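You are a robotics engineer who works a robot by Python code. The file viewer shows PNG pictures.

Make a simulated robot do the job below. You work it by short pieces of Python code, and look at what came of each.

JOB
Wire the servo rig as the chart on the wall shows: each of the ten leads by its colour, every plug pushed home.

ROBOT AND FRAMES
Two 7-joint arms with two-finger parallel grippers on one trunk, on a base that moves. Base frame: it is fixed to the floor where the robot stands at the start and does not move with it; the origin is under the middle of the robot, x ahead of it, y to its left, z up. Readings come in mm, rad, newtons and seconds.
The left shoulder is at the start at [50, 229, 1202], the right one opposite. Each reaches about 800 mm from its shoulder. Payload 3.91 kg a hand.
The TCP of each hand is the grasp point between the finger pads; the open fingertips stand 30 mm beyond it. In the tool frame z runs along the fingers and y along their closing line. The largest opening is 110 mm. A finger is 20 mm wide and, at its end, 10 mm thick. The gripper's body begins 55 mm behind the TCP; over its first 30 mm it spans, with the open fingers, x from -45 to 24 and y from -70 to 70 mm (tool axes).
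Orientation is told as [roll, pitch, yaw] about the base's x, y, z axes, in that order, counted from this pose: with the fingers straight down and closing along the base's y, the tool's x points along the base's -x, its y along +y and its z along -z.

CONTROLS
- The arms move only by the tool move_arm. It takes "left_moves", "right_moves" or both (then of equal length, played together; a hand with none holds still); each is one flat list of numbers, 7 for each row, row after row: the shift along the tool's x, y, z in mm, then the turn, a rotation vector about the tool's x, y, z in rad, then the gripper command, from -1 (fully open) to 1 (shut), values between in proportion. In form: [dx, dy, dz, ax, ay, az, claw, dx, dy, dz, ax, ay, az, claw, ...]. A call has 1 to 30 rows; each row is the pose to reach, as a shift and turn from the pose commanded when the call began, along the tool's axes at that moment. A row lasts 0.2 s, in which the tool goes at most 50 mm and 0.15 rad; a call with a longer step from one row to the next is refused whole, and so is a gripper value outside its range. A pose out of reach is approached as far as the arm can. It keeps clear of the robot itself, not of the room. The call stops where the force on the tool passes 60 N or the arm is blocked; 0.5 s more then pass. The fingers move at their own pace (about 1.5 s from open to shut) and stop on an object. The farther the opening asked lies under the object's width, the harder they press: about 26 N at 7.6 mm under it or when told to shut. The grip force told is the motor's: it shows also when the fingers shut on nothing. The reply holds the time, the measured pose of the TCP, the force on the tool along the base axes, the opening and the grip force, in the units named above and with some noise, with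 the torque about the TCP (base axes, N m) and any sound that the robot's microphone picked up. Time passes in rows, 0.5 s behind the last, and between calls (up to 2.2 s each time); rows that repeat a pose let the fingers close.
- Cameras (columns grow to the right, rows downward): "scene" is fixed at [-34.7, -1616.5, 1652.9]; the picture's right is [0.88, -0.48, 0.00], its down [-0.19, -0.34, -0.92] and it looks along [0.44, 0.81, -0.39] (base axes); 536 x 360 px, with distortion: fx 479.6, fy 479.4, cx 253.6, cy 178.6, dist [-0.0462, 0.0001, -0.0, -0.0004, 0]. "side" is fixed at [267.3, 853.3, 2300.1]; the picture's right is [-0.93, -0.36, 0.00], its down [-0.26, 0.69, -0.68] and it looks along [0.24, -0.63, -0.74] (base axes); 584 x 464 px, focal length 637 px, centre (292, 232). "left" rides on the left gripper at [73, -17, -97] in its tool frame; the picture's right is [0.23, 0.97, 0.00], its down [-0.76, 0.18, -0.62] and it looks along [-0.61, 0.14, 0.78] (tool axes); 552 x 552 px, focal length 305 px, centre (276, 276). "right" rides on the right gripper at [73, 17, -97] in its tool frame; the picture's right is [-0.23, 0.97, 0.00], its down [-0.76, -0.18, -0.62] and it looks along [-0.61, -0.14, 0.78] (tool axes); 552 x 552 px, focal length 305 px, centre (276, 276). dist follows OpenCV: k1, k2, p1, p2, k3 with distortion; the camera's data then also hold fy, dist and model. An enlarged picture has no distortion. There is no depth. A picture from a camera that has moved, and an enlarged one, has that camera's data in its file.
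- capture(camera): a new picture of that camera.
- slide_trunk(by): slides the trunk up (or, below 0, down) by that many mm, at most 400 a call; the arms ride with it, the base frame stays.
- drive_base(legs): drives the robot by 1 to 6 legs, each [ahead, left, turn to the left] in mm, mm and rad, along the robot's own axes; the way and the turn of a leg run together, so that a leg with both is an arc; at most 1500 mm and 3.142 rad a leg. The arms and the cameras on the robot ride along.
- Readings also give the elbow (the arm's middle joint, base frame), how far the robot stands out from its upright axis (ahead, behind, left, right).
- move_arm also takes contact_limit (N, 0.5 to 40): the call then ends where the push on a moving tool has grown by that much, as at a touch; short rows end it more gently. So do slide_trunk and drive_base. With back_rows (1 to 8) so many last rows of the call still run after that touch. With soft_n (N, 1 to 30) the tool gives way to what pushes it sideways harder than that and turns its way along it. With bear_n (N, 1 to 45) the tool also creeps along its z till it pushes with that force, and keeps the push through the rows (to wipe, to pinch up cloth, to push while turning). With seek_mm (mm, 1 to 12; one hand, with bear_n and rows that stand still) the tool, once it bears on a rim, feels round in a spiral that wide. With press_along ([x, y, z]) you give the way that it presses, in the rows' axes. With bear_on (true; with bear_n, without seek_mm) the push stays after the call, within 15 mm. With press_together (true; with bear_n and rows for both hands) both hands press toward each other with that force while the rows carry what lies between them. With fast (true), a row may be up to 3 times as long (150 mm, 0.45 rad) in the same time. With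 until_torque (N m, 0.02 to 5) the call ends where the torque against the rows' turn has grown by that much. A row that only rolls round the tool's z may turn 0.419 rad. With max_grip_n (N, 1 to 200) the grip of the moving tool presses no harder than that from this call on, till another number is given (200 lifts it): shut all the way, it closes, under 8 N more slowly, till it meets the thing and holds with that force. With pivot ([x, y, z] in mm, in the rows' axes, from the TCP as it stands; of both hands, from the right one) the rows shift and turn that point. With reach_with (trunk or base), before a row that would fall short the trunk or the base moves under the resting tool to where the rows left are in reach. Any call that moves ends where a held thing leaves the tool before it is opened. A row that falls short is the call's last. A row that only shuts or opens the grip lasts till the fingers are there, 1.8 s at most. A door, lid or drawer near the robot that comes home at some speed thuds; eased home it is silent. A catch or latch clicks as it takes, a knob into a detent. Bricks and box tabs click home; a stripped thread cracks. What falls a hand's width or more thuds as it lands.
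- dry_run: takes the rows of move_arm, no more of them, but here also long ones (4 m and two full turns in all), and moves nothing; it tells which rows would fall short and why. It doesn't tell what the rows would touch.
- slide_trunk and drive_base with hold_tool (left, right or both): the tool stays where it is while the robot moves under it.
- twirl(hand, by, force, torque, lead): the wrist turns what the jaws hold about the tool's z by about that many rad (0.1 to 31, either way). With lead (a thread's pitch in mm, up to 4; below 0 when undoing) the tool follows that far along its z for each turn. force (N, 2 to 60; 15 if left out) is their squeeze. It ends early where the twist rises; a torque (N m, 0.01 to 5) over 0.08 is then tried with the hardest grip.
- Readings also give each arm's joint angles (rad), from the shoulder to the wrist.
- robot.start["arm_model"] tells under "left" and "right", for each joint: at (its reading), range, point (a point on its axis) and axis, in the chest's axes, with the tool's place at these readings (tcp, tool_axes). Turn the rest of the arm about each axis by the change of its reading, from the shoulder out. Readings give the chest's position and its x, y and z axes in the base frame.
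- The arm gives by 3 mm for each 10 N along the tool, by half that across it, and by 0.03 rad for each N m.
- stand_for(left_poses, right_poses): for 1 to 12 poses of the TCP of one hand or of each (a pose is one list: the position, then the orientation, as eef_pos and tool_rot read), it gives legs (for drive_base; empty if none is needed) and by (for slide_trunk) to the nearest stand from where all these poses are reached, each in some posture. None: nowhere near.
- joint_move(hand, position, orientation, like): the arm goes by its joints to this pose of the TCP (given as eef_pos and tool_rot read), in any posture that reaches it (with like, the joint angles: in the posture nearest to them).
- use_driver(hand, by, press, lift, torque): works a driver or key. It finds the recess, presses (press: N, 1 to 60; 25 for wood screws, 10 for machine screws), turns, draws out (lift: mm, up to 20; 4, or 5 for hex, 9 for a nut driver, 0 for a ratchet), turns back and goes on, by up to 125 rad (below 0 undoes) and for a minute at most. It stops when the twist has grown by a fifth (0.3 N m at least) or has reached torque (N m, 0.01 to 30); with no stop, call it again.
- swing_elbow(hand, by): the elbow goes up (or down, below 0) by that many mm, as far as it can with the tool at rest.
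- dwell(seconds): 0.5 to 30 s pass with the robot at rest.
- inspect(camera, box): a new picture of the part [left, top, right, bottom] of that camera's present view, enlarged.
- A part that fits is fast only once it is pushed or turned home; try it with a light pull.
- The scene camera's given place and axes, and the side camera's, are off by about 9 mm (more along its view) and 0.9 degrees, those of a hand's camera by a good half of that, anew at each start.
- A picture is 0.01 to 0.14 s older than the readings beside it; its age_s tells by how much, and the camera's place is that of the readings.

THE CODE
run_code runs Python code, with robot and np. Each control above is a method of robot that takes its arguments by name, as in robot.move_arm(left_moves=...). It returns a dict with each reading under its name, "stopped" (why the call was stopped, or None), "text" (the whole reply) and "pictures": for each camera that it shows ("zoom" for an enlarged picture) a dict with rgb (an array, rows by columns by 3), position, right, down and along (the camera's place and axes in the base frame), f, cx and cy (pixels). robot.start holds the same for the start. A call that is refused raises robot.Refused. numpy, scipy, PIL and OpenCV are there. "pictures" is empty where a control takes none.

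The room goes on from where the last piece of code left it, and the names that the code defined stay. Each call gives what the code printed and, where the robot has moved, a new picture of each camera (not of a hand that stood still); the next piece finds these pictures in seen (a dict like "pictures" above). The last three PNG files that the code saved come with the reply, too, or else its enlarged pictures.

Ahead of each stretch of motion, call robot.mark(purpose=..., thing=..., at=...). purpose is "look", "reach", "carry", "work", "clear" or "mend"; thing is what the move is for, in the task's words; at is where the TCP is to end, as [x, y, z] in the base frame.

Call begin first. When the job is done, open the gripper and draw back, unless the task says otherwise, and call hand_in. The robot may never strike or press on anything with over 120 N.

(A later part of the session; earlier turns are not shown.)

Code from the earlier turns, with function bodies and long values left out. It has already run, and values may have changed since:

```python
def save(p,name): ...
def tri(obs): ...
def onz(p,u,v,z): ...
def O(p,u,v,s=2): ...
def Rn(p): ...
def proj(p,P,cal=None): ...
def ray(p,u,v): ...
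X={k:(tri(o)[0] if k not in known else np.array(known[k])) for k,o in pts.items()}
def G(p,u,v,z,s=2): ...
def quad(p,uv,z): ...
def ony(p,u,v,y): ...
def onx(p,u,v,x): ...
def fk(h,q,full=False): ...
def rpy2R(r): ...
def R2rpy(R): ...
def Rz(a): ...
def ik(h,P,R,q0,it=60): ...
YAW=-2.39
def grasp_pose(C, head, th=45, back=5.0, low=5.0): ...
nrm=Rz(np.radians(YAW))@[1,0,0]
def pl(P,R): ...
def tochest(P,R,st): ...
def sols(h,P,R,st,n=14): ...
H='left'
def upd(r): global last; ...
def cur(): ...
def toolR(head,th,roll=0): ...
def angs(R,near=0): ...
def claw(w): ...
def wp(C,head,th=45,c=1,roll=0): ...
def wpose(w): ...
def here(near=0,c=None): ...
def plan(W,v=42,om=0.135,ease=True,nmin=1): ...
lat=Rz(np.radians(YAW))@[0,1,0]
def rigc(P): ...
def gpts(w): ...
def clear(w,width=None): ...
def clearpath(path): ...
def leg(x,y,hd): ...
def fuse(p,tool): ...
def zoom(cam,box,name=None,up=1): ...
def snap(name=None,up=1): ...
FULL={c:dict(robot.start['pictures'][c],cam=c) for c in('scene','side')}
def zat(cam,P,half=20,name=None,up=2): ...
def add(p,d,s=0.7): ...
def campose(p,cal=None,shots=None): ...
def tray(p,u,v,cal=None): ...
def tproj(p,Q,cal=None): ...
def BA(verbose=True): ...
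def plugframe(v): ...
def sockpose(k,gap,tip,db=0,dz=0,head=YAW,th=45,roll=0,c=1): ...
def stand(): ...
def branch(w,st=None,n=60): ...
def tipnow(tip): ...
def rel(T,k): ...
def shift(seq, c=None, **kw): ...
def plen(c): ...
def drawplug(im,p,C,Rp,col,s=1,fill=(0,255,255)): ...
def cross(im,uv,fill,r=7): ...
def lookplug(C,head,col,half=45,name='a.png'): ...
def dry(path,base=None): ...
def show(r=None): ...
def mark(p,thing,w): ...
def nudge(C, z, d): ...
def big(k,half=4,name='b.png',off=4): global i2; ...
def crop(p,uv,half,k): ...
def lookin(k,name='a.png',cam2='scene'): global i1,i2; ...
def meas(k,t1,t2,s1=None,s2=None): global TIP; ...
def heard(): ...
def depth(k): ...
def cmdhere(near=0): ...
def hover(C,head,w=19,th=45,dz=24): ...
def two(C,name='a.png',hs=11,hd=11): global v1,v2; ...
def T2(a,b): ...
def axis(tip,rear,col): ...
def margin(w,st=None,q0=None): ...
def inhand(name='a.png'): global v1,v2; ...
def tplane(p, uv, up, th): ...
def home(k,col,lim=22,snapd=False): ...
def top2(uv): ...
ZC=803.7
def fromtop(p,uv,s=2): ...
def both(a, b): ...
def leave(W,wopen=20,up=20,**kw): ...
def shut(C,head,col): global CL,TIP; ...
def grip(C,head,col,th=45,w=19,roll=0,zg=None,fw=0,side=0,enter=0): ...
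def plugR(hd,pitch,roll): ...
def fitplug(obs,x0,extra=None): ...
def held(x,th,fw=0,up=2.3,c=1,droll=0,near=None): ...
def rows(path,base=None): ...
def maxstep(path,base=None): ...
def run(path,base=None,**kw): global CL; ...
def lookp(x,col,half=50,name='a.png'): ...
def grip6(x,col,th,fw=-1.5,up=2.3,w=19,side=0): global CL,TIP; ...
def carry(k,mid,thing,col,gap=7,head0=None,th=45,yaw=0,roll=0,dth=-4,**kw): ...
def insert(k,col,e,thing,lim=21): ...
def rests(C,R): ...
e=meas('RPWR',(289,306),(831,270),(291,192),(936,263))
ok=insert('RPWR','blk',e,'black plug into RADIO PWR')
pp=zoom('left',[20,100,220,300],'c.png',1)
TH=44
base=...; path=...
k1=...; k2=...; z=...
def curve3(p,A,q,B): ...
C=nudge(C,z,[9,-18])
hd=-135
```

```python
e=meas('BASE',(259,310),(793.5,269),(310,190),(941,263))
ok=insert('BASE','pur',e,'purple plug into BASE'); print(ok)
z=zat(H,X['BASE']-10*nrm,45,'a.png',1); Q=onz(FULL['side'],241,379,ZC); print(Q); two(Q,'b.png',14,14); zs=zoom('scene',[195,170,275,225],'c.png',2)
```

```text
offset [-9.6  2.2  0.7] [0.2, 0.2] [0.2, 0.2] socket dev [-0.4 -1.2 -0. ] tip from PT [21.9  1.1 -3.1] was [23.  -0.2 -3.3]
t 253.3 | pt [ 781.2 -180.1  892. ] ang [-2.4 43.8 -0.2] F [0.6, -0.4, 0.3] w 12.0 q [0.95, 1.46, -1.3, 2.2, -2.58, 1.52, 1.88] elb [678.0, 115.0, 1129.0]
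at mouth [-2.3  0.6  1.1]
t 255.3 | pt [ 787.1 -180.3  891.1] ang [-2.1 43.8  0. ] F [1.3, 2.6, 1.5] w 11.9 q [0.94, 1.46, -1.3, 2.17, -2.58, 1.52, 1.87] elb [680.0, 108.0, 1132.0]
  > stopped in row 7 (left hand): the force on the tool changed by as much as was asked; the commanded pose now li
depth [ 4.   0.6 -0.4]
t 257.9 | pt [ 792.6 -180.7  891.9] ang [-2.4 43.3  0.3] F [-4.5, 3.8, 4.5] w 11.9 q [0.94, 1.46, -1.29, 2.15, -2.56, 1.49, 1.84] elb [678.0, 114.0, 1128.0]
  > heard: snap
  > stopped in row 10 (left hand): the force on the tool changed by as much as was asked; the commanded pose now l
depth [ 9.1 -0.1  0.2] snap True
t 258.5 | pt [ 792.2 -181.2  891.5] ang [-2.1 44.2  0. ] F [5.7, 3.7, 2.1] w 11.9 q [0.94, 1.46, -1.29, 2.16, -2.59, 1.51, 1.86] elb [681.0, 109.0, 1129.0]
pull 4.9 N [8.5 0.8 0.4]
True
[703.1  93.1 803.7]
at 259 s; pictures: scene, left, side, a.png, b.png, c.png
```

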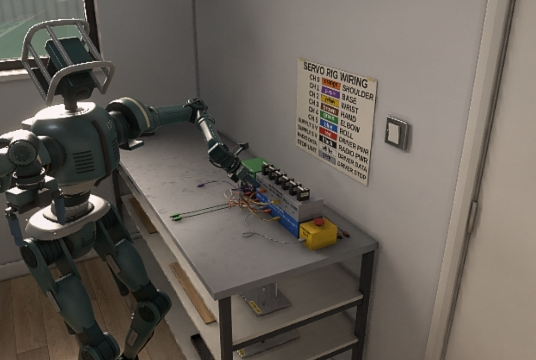

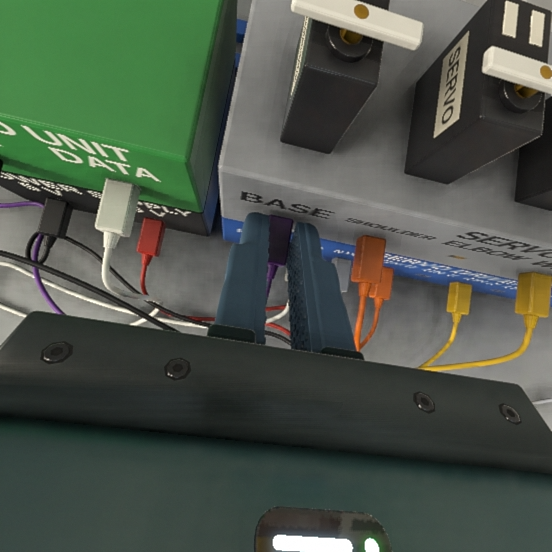

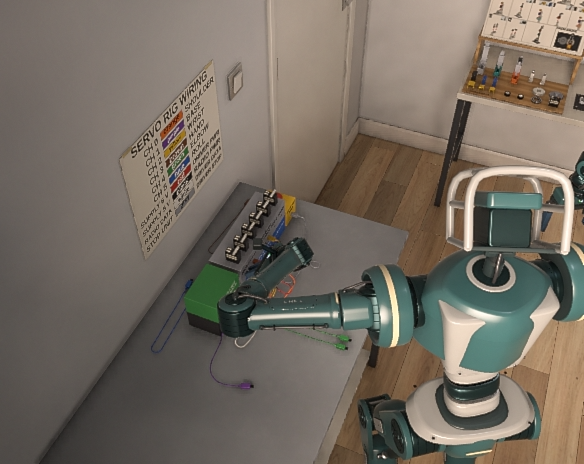

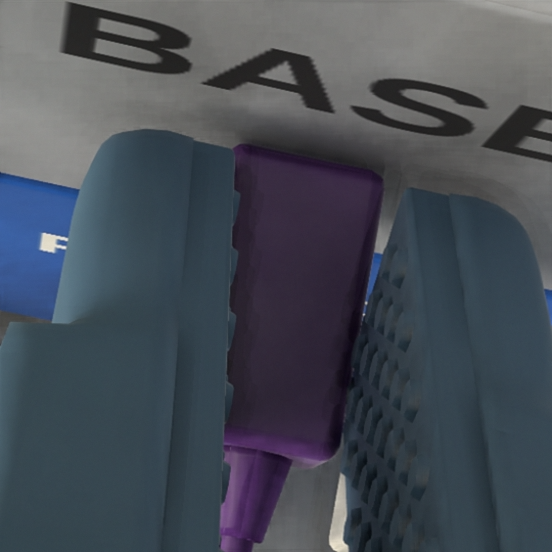

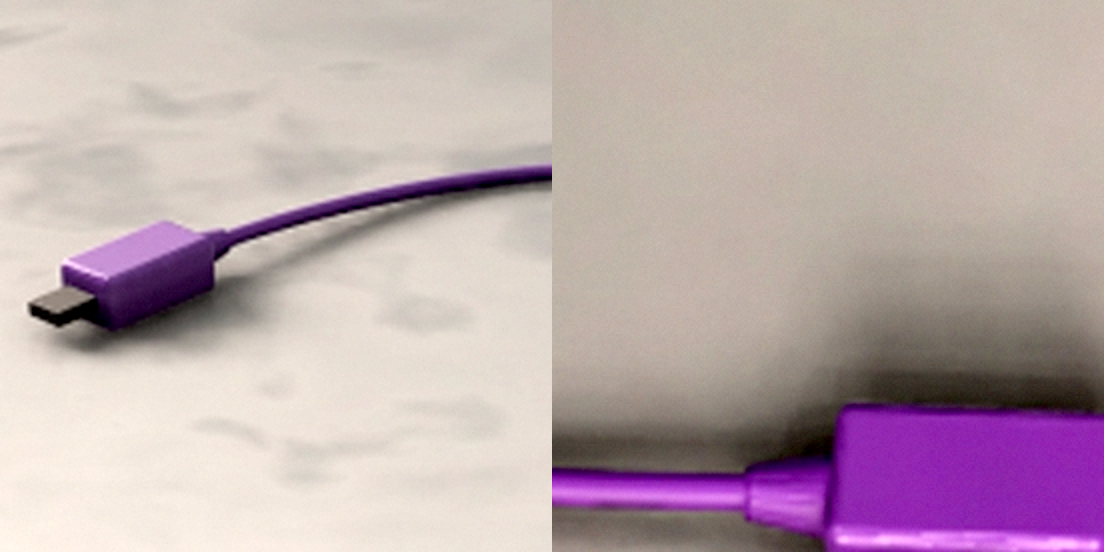

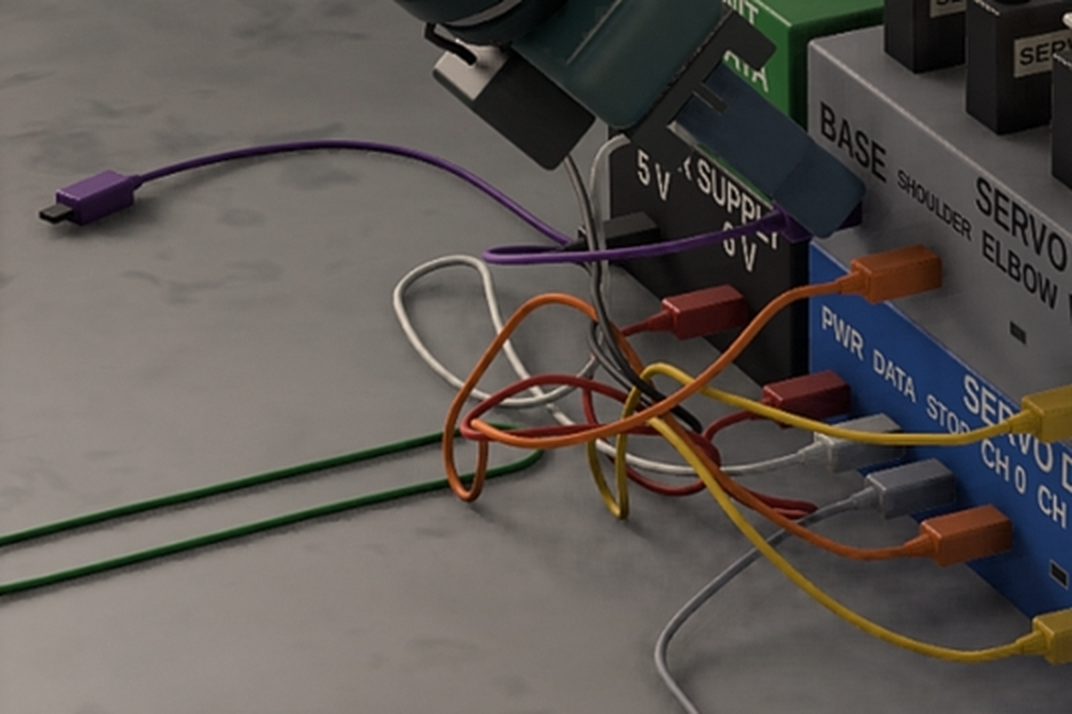

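```python
Q=G(v1,137,268,ZC,1); two(Q,'b.png',14,14)
```

```text
at 259 s; pictures: b.png
```

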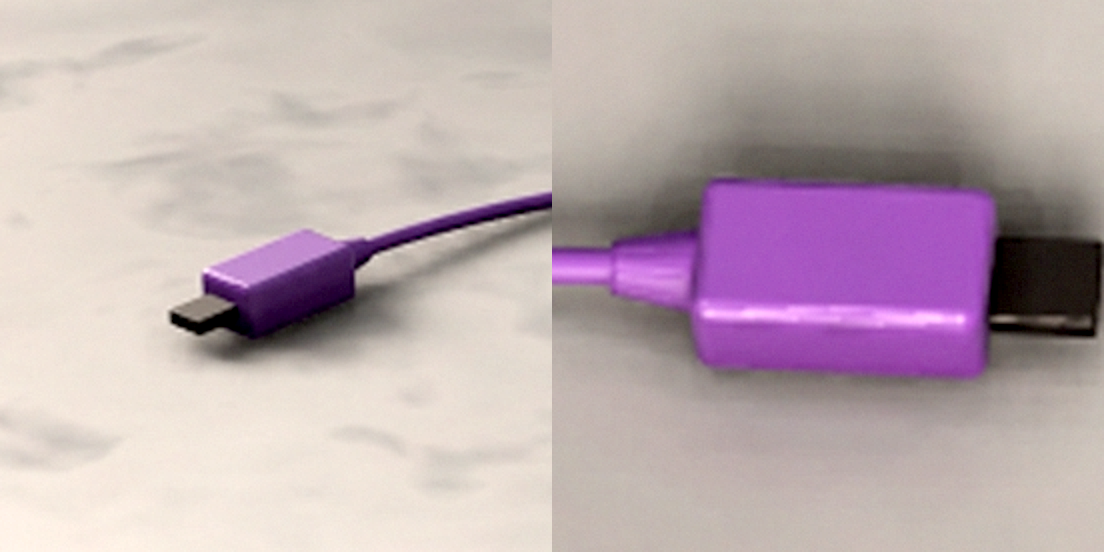

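```python
C,hd=both([(353,244),(247,287),(203,271),(308,229)],[(706,177),(996,190),(988,322),(697,311)])
path,base=leave([wp([720,-110,935],-40,32,claw(20)),wp([690,60,890],-125,36,claw(20)),hover(C,hd,20,45,25)],v=38,om=0.135,up=22)
if dry(path,base):
    mark('reach','purple lead, second plug',hover(C,hd,dz=0)); run(path,base); z=lookplug(C,hd,'pur')
    k2=zoom('side',[215,255,305,345],'c.png',1)
```

```text
top [683.7 107.  807.5] heading -161.8 pitch 0.5 roll 3.6 23.71800985248309 11.505055161399598
26 rows {'rig': (3.4, 1), 'servos': (20.4, 1), 'stop': (257.6, 0), 'button': (278.0, 0), 'table': (28.1, 25), 'wall': (158.6, 25)} 
 every row is in reach
t 264.4 | pt [684.7 107.5 830.8] ang [-162.3   45.3    0.1] F [-0.3, 0.5, -0.3] w 19.8 q [1.47, 1.96, -2.1, 1.38, -0.91, 1.62, -2.57] elb [594.0, 235.0, 1157.0]
at 264 s; pictures: scene, left, side, a.png, c.png
```

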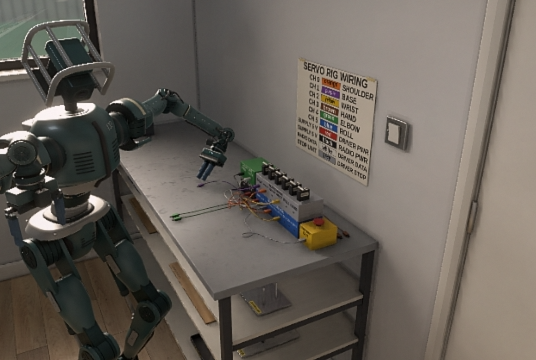

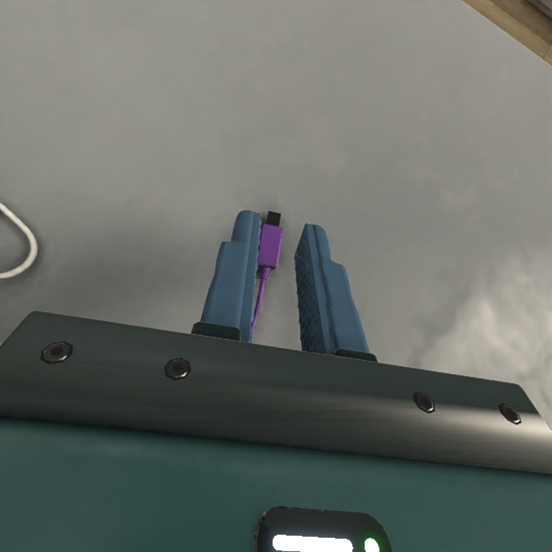

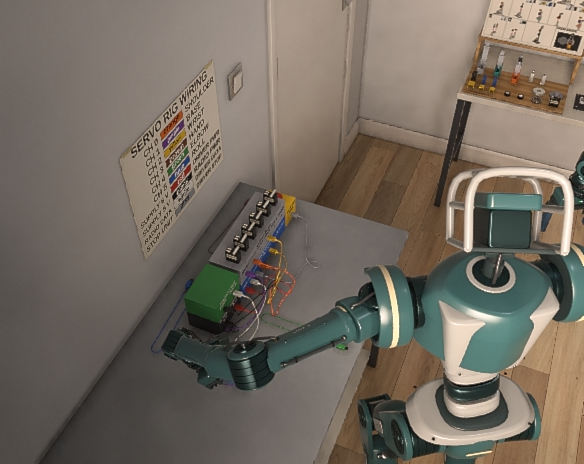

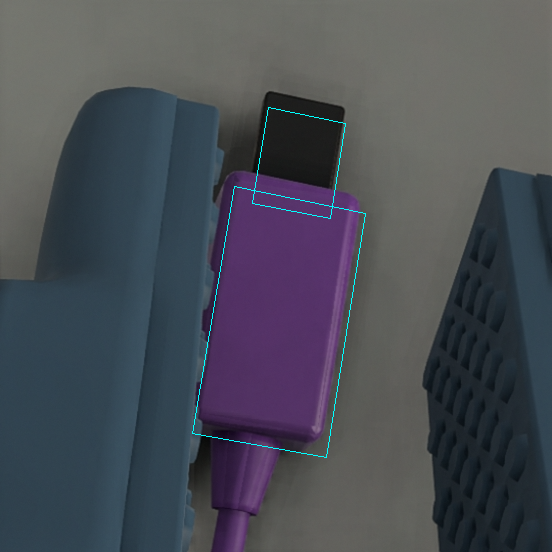

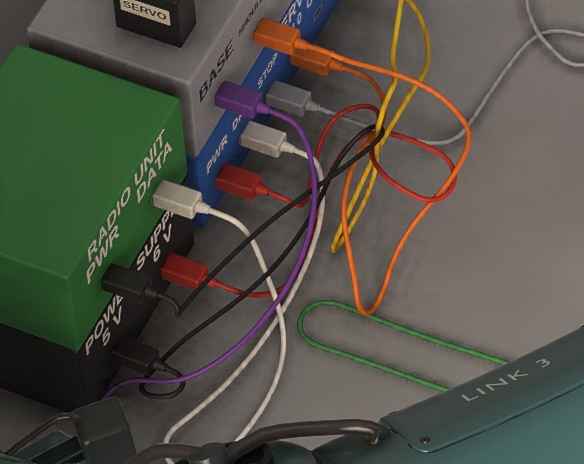

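```python
def rp(k,a,z,db=0): Q=X[k]+a*nrm+db*lat; return [Q[0],Q[1],z]
C=nudge(C,z,[-4,-16]); hd=-161.5
if grip(C,hd,'pur',w=None,fw=-0.7):
    carry('CH1',[wp([670,10,895],-115,34),wp([660,-190,925],-42,33),wp(rp('CH1',-122,900),YAW,42),wp(rp('CH1',-82,866),YAW,44)],'purple lead to CH 1','pur',head0=hd,gap=8,om=0.145,v=36)
```

```text
t 265.8 | pt [683.9 106.2 806.3] ang [-161.5   45.     0.3] F [1.6, -0.1, -0.2] w 19.8 q [1.53, 1.92, -2.23, 1.34, -0.88, 1.55, -2.61] elb [600.0, 228.0, 1148.0]
t 266.6 | pt [683.3 107.7 806.9] ang [-161.4   44.8    0. ] F [0.1, 0.0, 0.0] w 11.6 q [1.52, 1.93, -2.22, 1.35, -0.89, 1.55, -2.6] elb [601.0, 226.0, 1148.0]
tip from PT [23.  -0.2 -3.5]
26 rows {'rig': (21.9, 25), 'servos': (38.9, 25), 'stop': (135.7, 25), 'button': (164.2, 25), 'table': (16.8, 0), 'wall': (165.3, 0)} 
 left hand would fall short: row 15, 16, 17, 18, 19, 20, 21, 22 (row 15: joint 4 at its end (1 is at the shoulder); short by 24.0 mm and 0.14 rad; another posture of the arm reaches the last pose; with reach_with the robot looks for a place from which the rows are in reach)
at 267 s; pictures: scene, left, side
```

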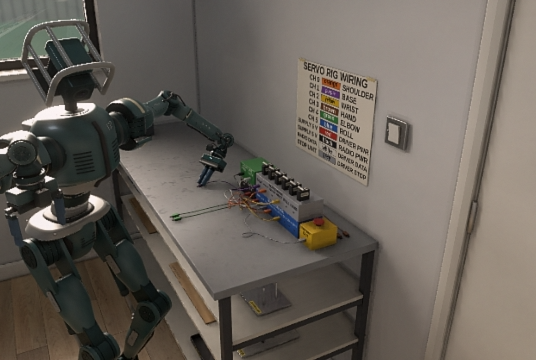

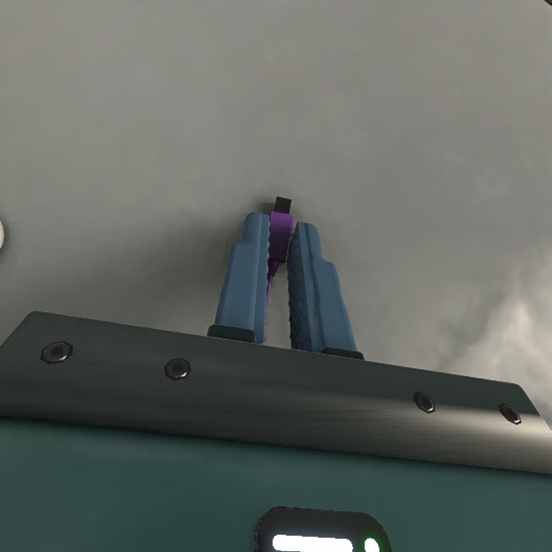

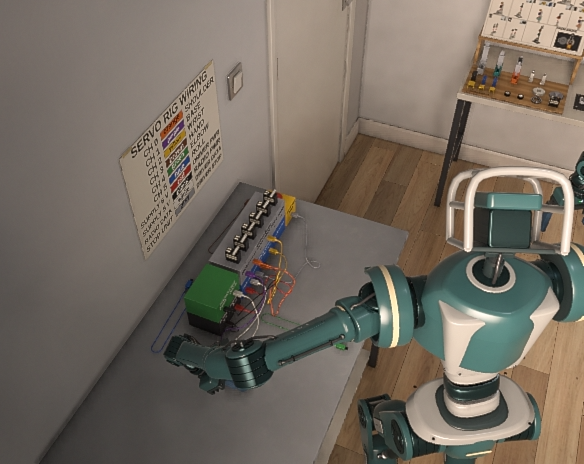

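```python
carry('CH1',[wp([685,-30,905],-120,34),wp([695,-245,925],-55,31),wp(rp('CH1',-118,898),YAW-6,41),wp(rp('CH1',-82,866),YAW,44)],'purple lead to CH 1','pur',head0=hd,gap=8,om=0.14,v=36)
```

```text
26 rows {'rig': (21.9, 25), 'servos': (38.9, 25), 'stop': (135.7, 25), 'button': (164.2, 25), 'table': (16.8, 0), 'wall': (165.4, 0)} 
 every row is in reach
t 272.1 | pt [ 769.5 -305.8  827.6] ang [-2.6 45.1 -0. ] F [0.9, 1.1, 0.9] w 11.7 q [1.09, 0.99, -1.52, 1.8, -2.66, 1.56, 1.96] elb [690.0, -23.0, 1075.0]
tip rel socket [-7.4 -1.3  1.7]
tip px [304.7 278.6] [850.3 258.5] socket px [298.  184.6] [943.1 247.8]
at 272 s; pictures: scene, left, side, a.png
```

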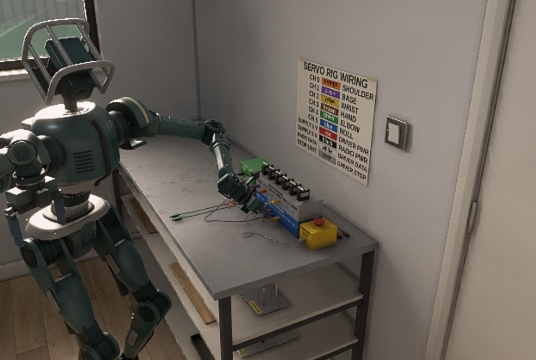

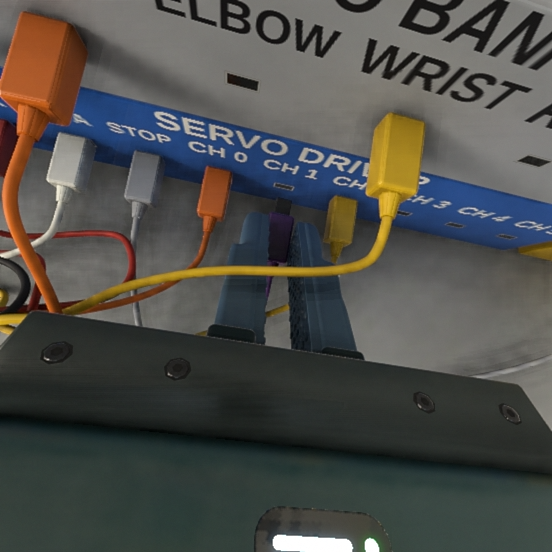

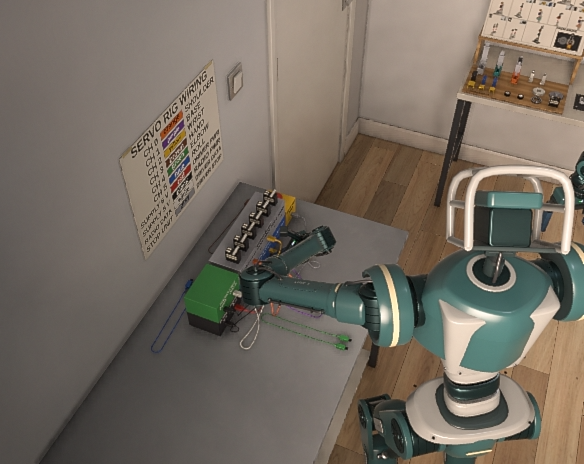

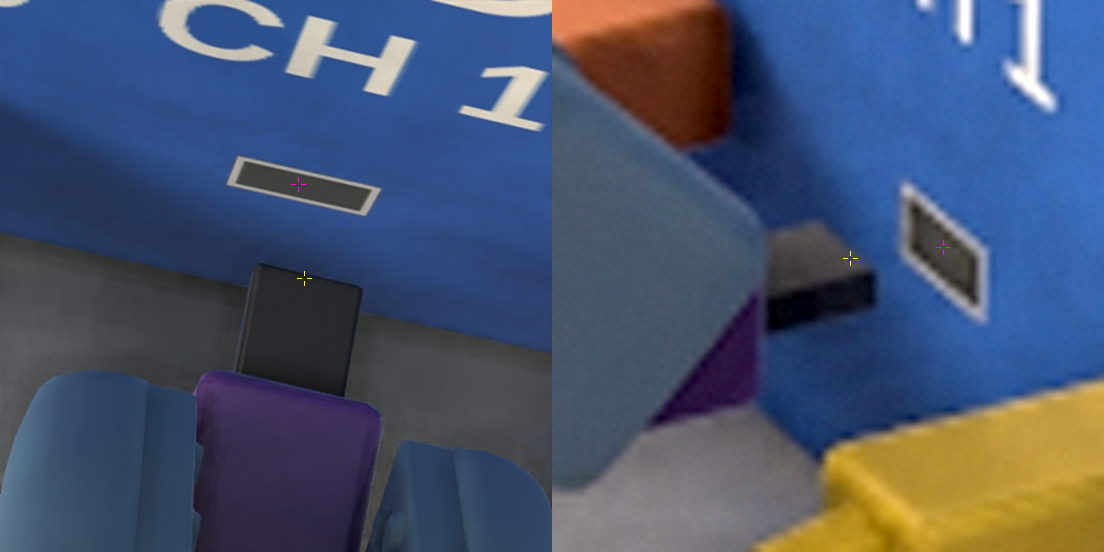

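```python
e=meas('CH1',(309.5,280),(847,262.5),(304,185.5),(944,252))
ok=insert('CH1','pur',e,'purple plug into CH 1'); print(ok)
z=zat(H,X['CH1']-10*nrm,45,'a.png',1); zs=zoom('scene',[165,185,295,255],'b.png',2)
```

```text
offset [-7.5 -1.2  1.7] [0.2, 0.2] [0.1, 0.1] socket dev [-0.1 -0.4 -0. ] tip from PT [22.9 -0.1 -3.4] was [23.  -0.2 -3.5]
t 272.8 | pt [ 774.  -303.4  825. ] ang [-2.6 45.  -0.1] F [0.3, 0.8, 0.4] w 11.7 q [1.09, 1.0, -1.52, 1.79, -2.66, 1.55, 1.96] elb [689.0, -19.0, 1074.0]
at mouth [-3.1  0.8 -0.9]
t 275.0 | pt [ 783.  -306.2  825.6] ang [-2.8 44.7 -0. ] F [0.0, -0.1, 1.0] w 11.7 q [1.09, 1.0, -1.51, 1.76, -2.65, 1.52, 1.93] elb [688.0, -16.0, 1076.0]
  > stopped in row 8 (left hand): the force on the tool changed by as much as was asked; the commanded pose now li
depth [ 6.2 -0.2 -0.6]
t 277.4 | pt [ 787.7 -305.1  825.8] ang [-2.8 44.2 -0.2] F [-4.5, 1.2, 2.4] w 11.6 q [1.09, 1.01, -1.5, 1.75, -2.64, 1.51, 1.92] elb [692.0, -14.0, 1075.0]
  > heard: snap
  > stopped in row 9 (left hand): the force on the tool changed by as much as was asked; the commanded pose now li
depth [10.5  0.2 -0.3] snap True
t 277.9 | pt [ 785.5 -306.   824.9] ang [-2.  45.3 -0.2] F [5.1, -2.1, 0.6] w 11.6 q [1.08, 1.0, -1.5, 1.75, -2.67, 1.52, 1.94] elb [688.0, -18.0, 1073.0]
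pull 4.6 N [ 9.  -0.4 -1.3]
True
at 278 s; pictures: scene, left, side, a.png, b.png
```

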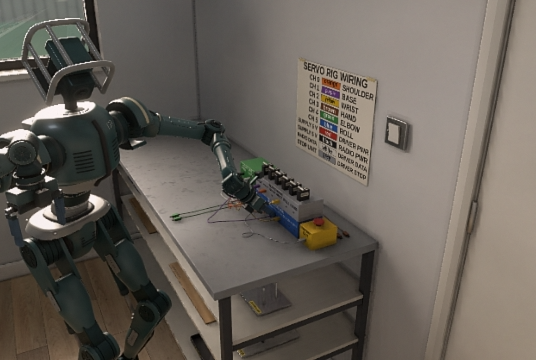

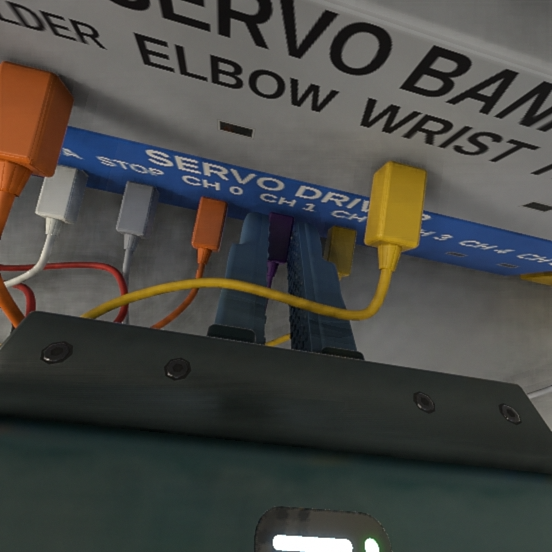

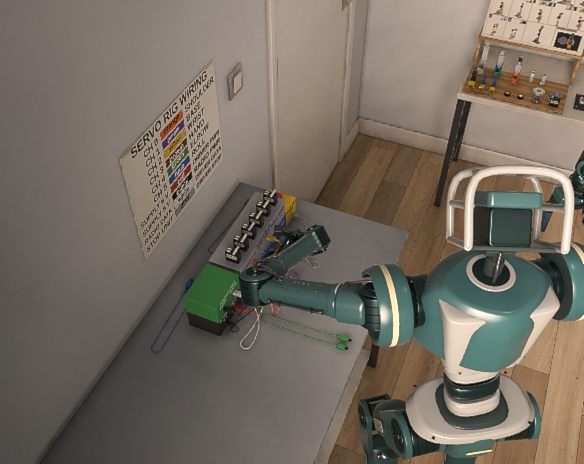

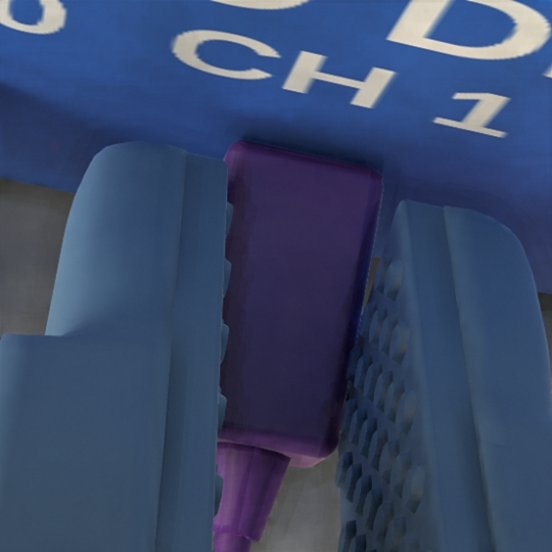

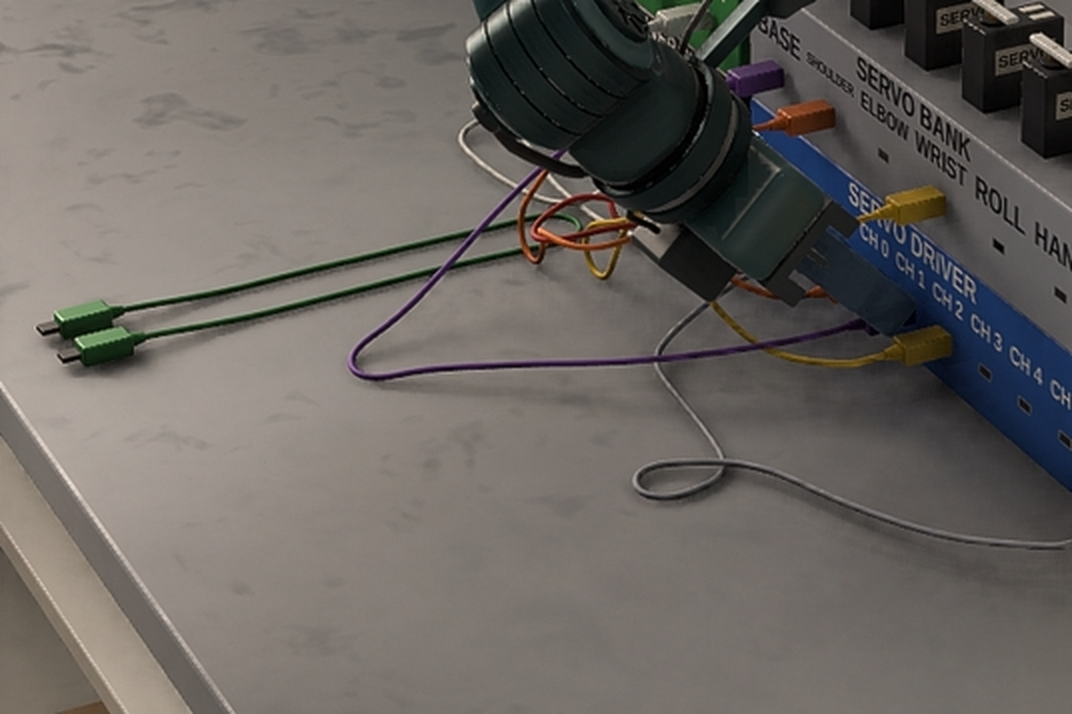

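```python
C=X['grn1'].copy(); C[2]=ZC; hd=-179.5
path,base=leave([wp(rp('CH1',-92,898),YAW-4,43,claw(19)),wp([640,-260,915],-75,30,claw(19)),wp([535,-150,875],-150,38,claw(19)),hover(C,hd,19,45,25)],v=38,om=0.14,up=12)
if dry(path,base):
    mark('reach','green lead, first plug',hover(C,hd,dz=0)); run(path,base); z=lookplug(C,hd,'grn')
    zs=zoom('scene',[205,180,295,245],'b.png',2)
```

```text
29 rows {'rig': (5.1, 1), 'servos': (22.1, 1), 'stop': (126.3, 0), 'button': (153.6, 0), 'table': (21.3, 1), 'wall': (238.1, 1)} 
 every row is in reach
t 284.3 | pt [ 487.7 -123.1  833. ] ang [-179.7   45.4    0. ] F [-0.2, 0.3, 0.0] w 19.8 q [1.02, 1.55, -1.65, 2.14, -1.05, 1.1, -1.84] elb [670.0, 136.0, 1141.0]
at 284 s; pictures: scene, left, side, a.png, b.png
```

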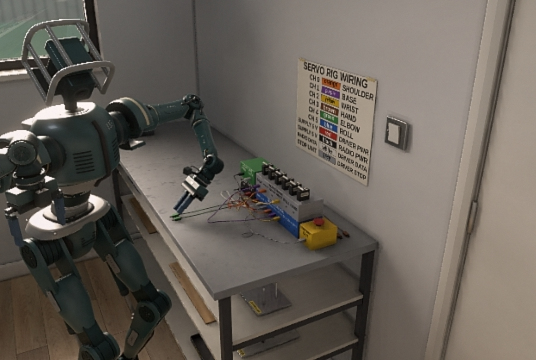

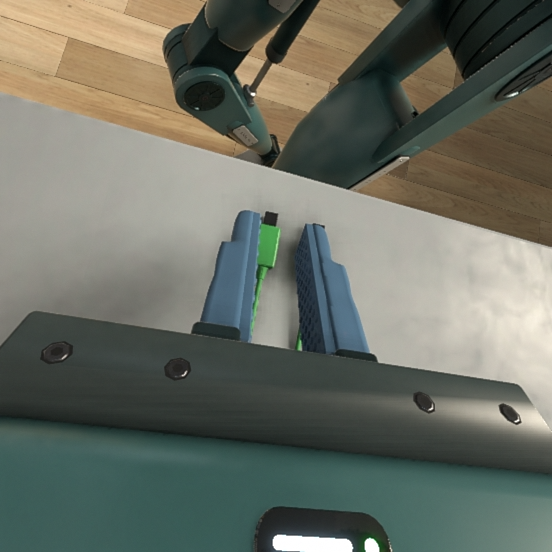

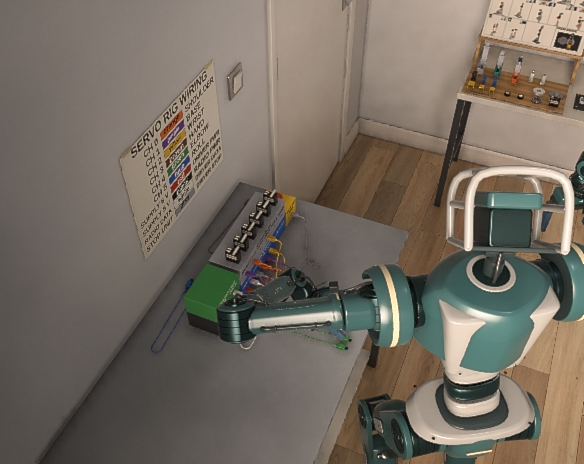

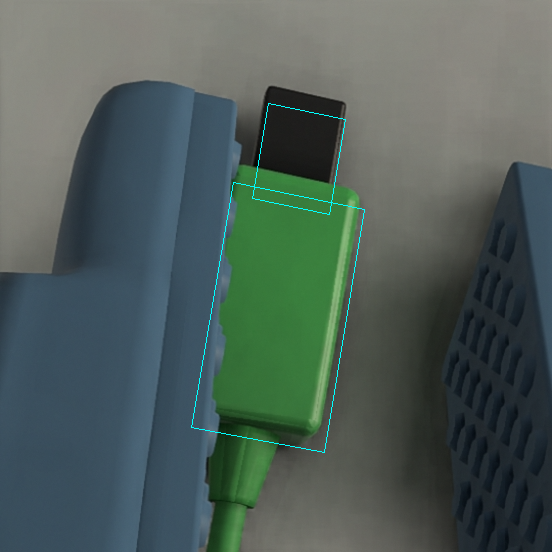

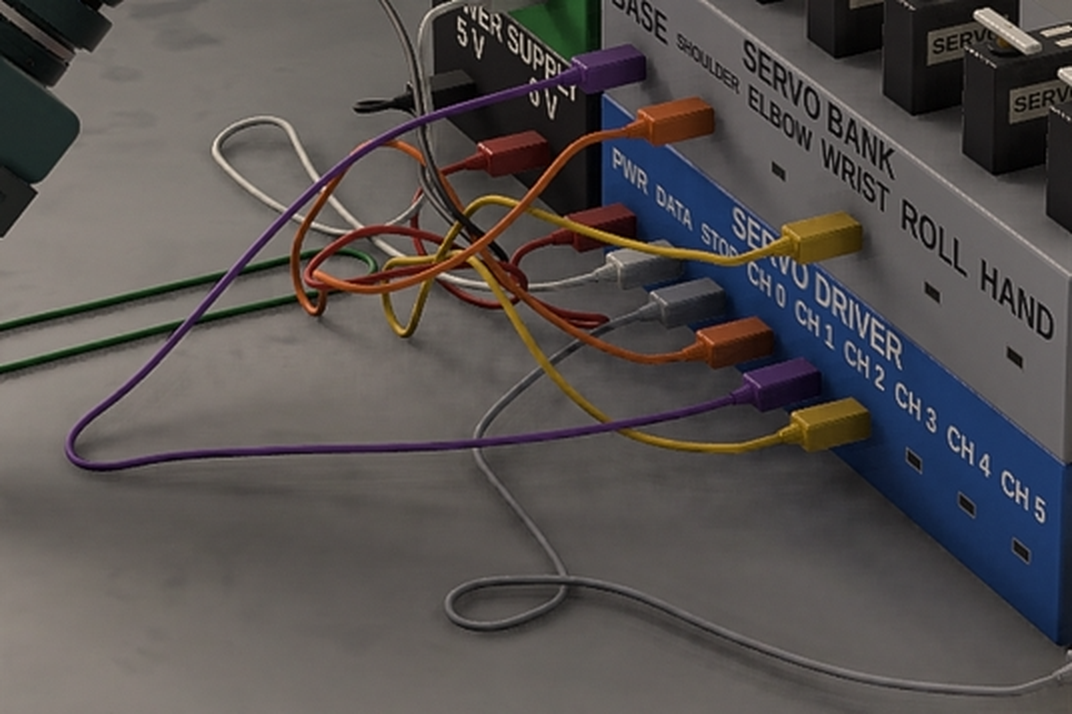

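```python
C=nudge(C,z,[-4,-18])
if grip(C,hd,'grn',w=None,fw=-0.7):
    carry('ELBOW',[wp([570,-190,885],-135,35),wp([690,-275,922],-55,31)],'green lead to ELBOW','grn',head0=hd,gap=8,om=0.14,v=36)
```

```text
t 285.7 | pt [ 486.7 -126.3  805.9] ang [-179.8   44.7   -0.2] F [0.3, 0.1, -0.1] w 19.8 q [0.98, 1.49, -1.68, 2.1, -1.09, 1.04, -1.86] elb [675.0, 120.0, 1131.0]
t 286.3 | pt [ 486.7 -126.3  805.8] ang [-179.8   44.7   -0.2] F [-0.1, 0.0, 0.3] w 11.7 q [0.98, 1.49, -1.68, 2.1, -1.09, 1.04, -1.86] elb [675.0, 120.0, 1131.0]
tip from PT [23.1 -0.2 -2.5]
26 rows {'rig': (21.9, 25), 'servos': (38.9, 25), 'stop': (176.1, 25), 'button': (199.8, 25), 'table': (15.8, 0), 'wall': (254.9, 25)} 
 every row is in reach
t 292.0 | pt [ 770.7 -279.3  892.7] ang [-2.3 45.   0.1] F [0.1, -0.5, -0.1] w 11.7 q [1.22, 1.13, -1.51, 1.97, -2.56, 1.66, 1.91] elb [696.0, 13.0, 1108.0]
tip rel socket [-6.4  0.4  2.8]
tip px [285.6 258.7] [849.7 227.9] socket px [297.7 188.1] [943.2 250. ]
at 292 s; pictures: scene, left, side, a.png
```

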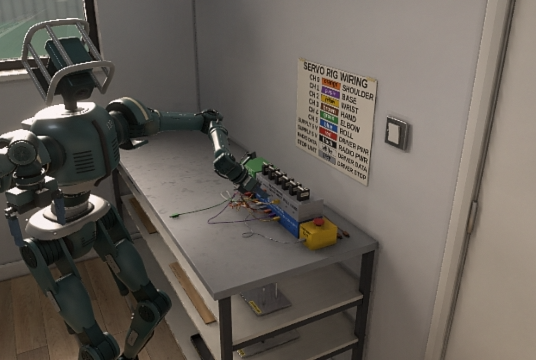

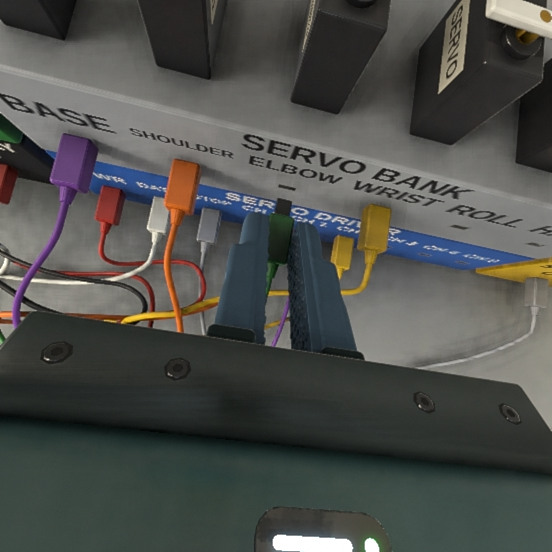

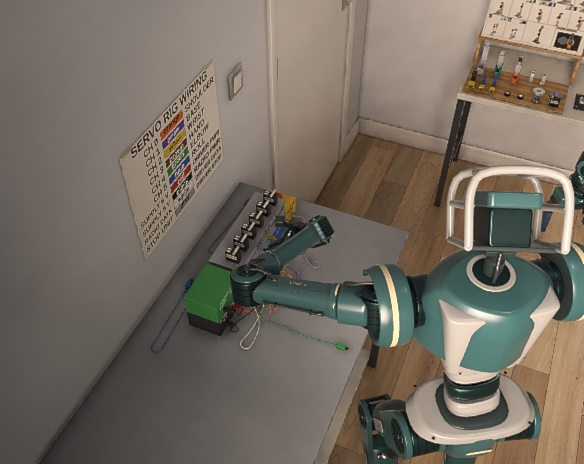

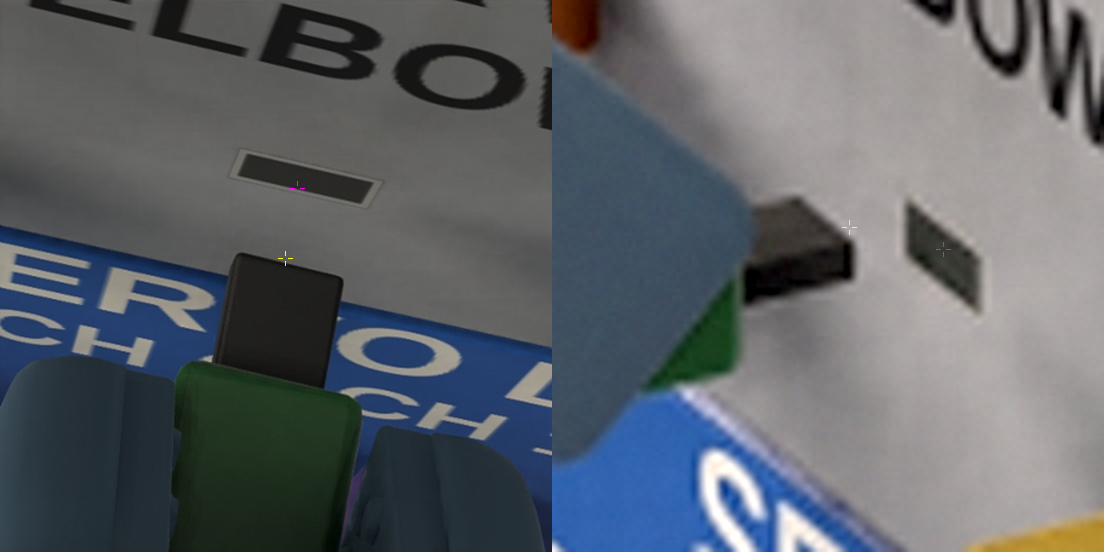

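```python
e=meas('ELBOW',(289.5,269.5),(826.5,236.5),(306.5,178.5),(943,256.5))
ok=insert('ELBOW','grn',e,'green plug into ELBOW'); print(ok)
z=zat(H,X['ELBOW']-10*nrm,45,'a.png',1); zs=zoom('scene',[165,180,295,250],'c.png',2); two(X['grn2'],'b.png',14,14)
```

```text
offset [-8.   0.5  2.9] [0.5, 0.5] [0.5, 0.5] socket dev [ 0.3 -0.4 -0.1] tip from PT [21.5 -0.1 -2.4] was [23.1 -0.2 -2.5]
t 292.7 | pt [ 775.  -278.7  889.3] ang [-2.3 45.   0.1] F [-0.3, 0.3, 0.4] w 11.7 q [1.22, 1.13, -1.52, 1.96, -2.56, 1.64, 1.9] elb [695.0, 13.0, 1107.0]
at mouth [-4.3  0.9 -1.2]
t 295.0 | pt [ 786.8 -279.4  890.6] ang [-2.1 45.4  0.2] F [1.8, -1.1, 0.7] w 11.7 q [1.22, 1.13, -1.51, 1.93, -2.57, 1.61, 1.88] elb [698.0, 14.0, 1105.0]
  > stopped in row 9 (left hand): the force on the tool changed by as much as was asked; the commanded pose now li
depth [7.1 0.5 0.4]
t 297.4 | pt [ 788.1 -280.5  889. ] ang [-2.6 44.6  0.2] F [-3.9, 2.2, 2.7] w 11.6 q [1.22, 1.14, -1.5, 1.92, -2.55, 1.6, 1.86] elb [696.0, 14.0, 1103.0]
  > heard: snap
  > stopped in row 9 (left hand): the force on the tool changed by as much as was asked; the commanded pose now li
depth [ 8.6 -0.1 -0.8] snap True
t 298.1 | pt [ 787.6 -280.5  890. ] ang [-2.5 45.7 -0.4] F [5.3, -1.1, 1.9] w 11.6 q [1.21, 1.13, -1.5, 1.93, -2.58, 1.61, 1.88] elb [696.0, 15.0, 1105.0]
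pull 4.7 N [8.  0.7 0. ]
True
at 298 s; pictures: scene, left, side, a.png, c.png, b.png
```

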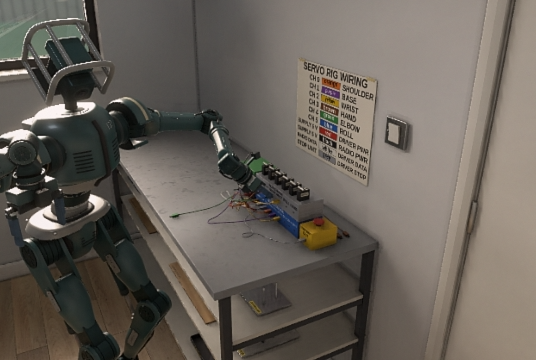

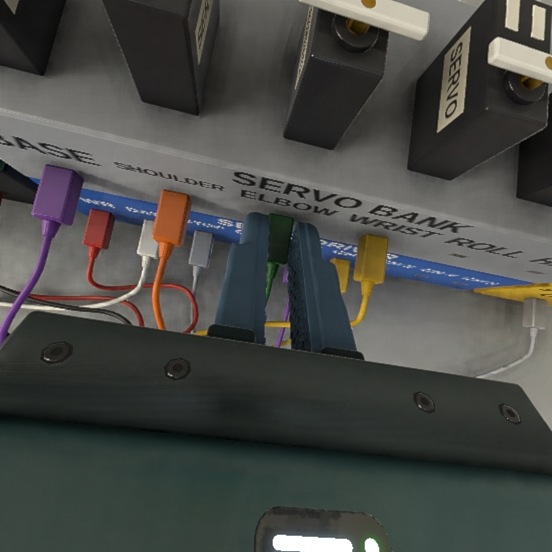

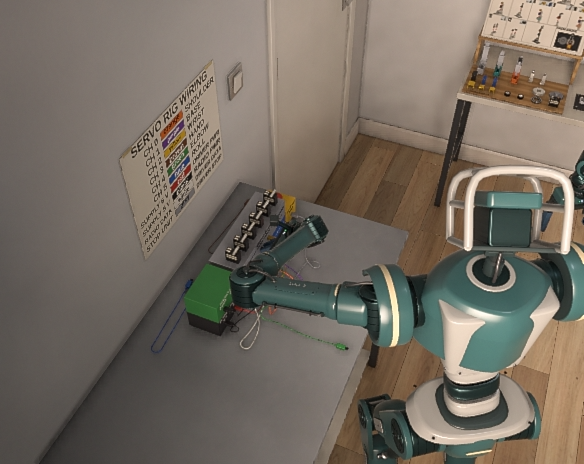

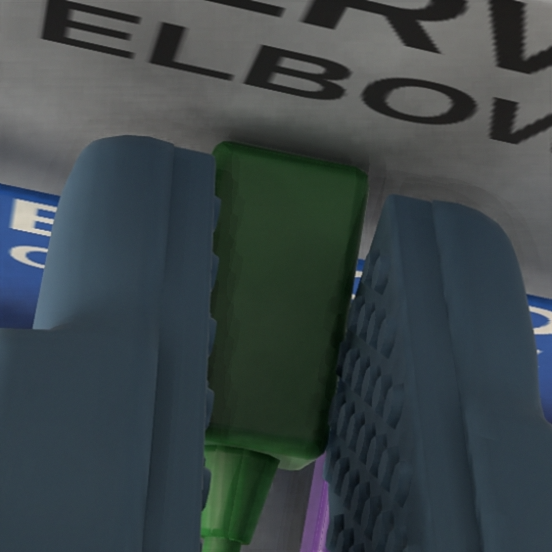

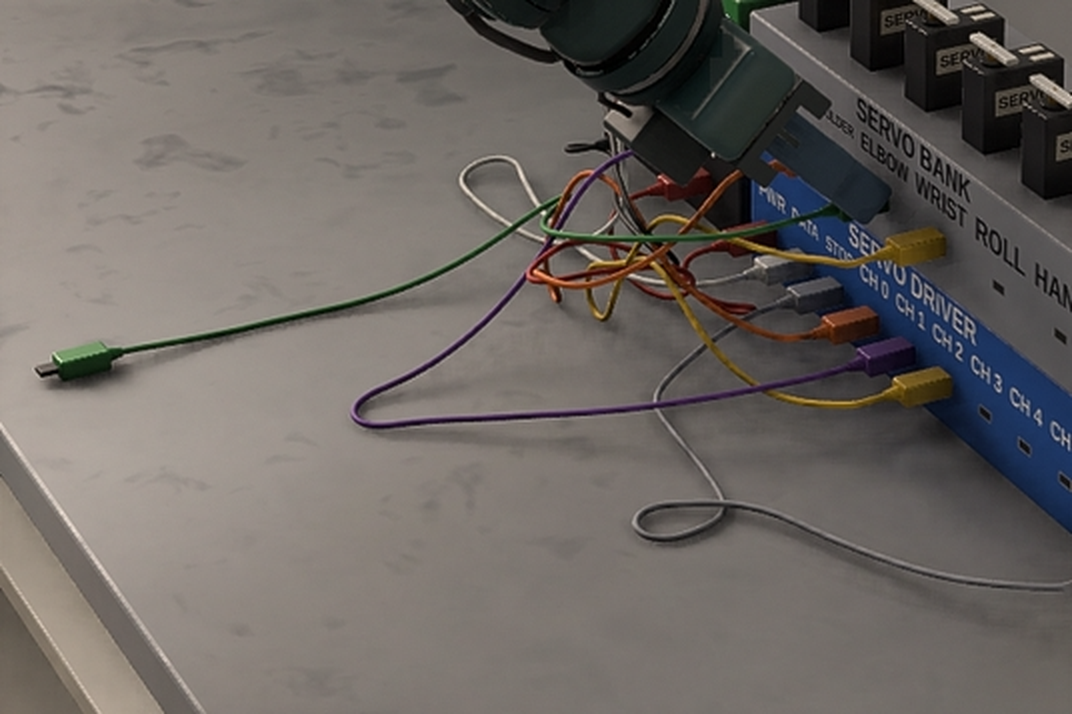

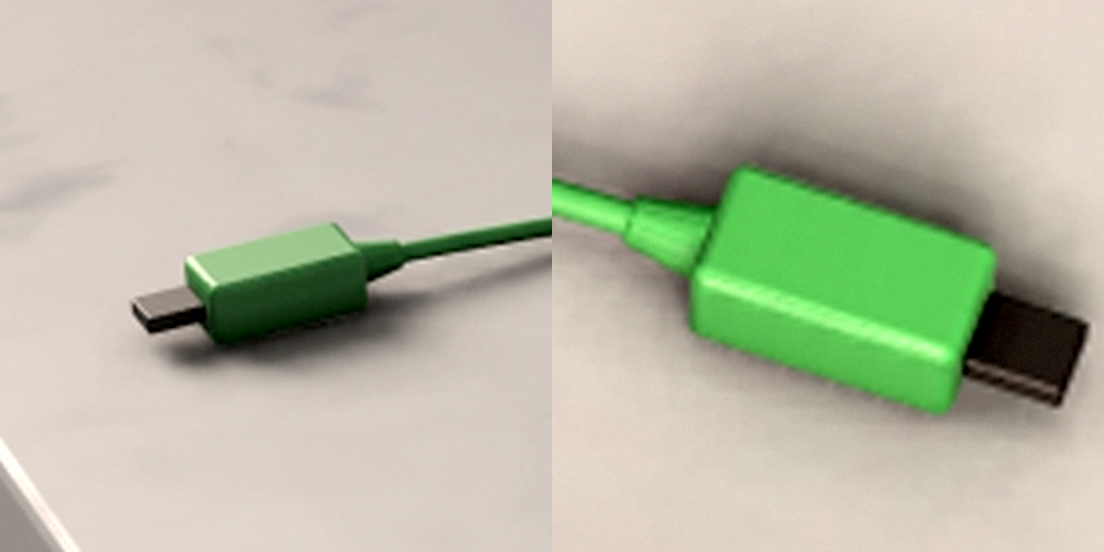

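```python
C,hd=both([(362,248),(212,286),(186,258),(336,223)],[(739,164),(998,247),(957,360),(697,277)]); hd-=360*(hd>0)
path,base=leave([wp([690,-255,935],-55,31,claw(20)),wp([545,-130,882],-145,37,claw(20)),hover(C,hd,20,45,25)],v=38,om=0.14,up=20)
if dry(path,base):
    mark('reach','green lead, second plug',hover(C,hd,dz=0)); run(path,base); z=lookplug(C,hd,'grn')
```

```text
top [487.9 -96.  808.1] heading 179.8 pitch 0.3 roll 4.7 23.3060344372141 11.459156604438569
27 rows {'rig': (4.2, 1), 'servos': (21.2, 1), 'stop': (169.7, 1), 'button': (192.5, 1), 'table': (28.1, 26), 'wall': (237.2, 1)} 
 every row is in reach
t 304.1 | pt [486.9 -96.4 837. ] ang [180.   45.4  -0.4] F [0.4, -0.3, -0.9] w 20.2 q [1.16, 1.62, -1.83, 2.18, -1.07, 1.1, -1.89] elb [660.0, 153.0, 1155.0]
at 304 s; pictures: scene, left, side, a.png
```

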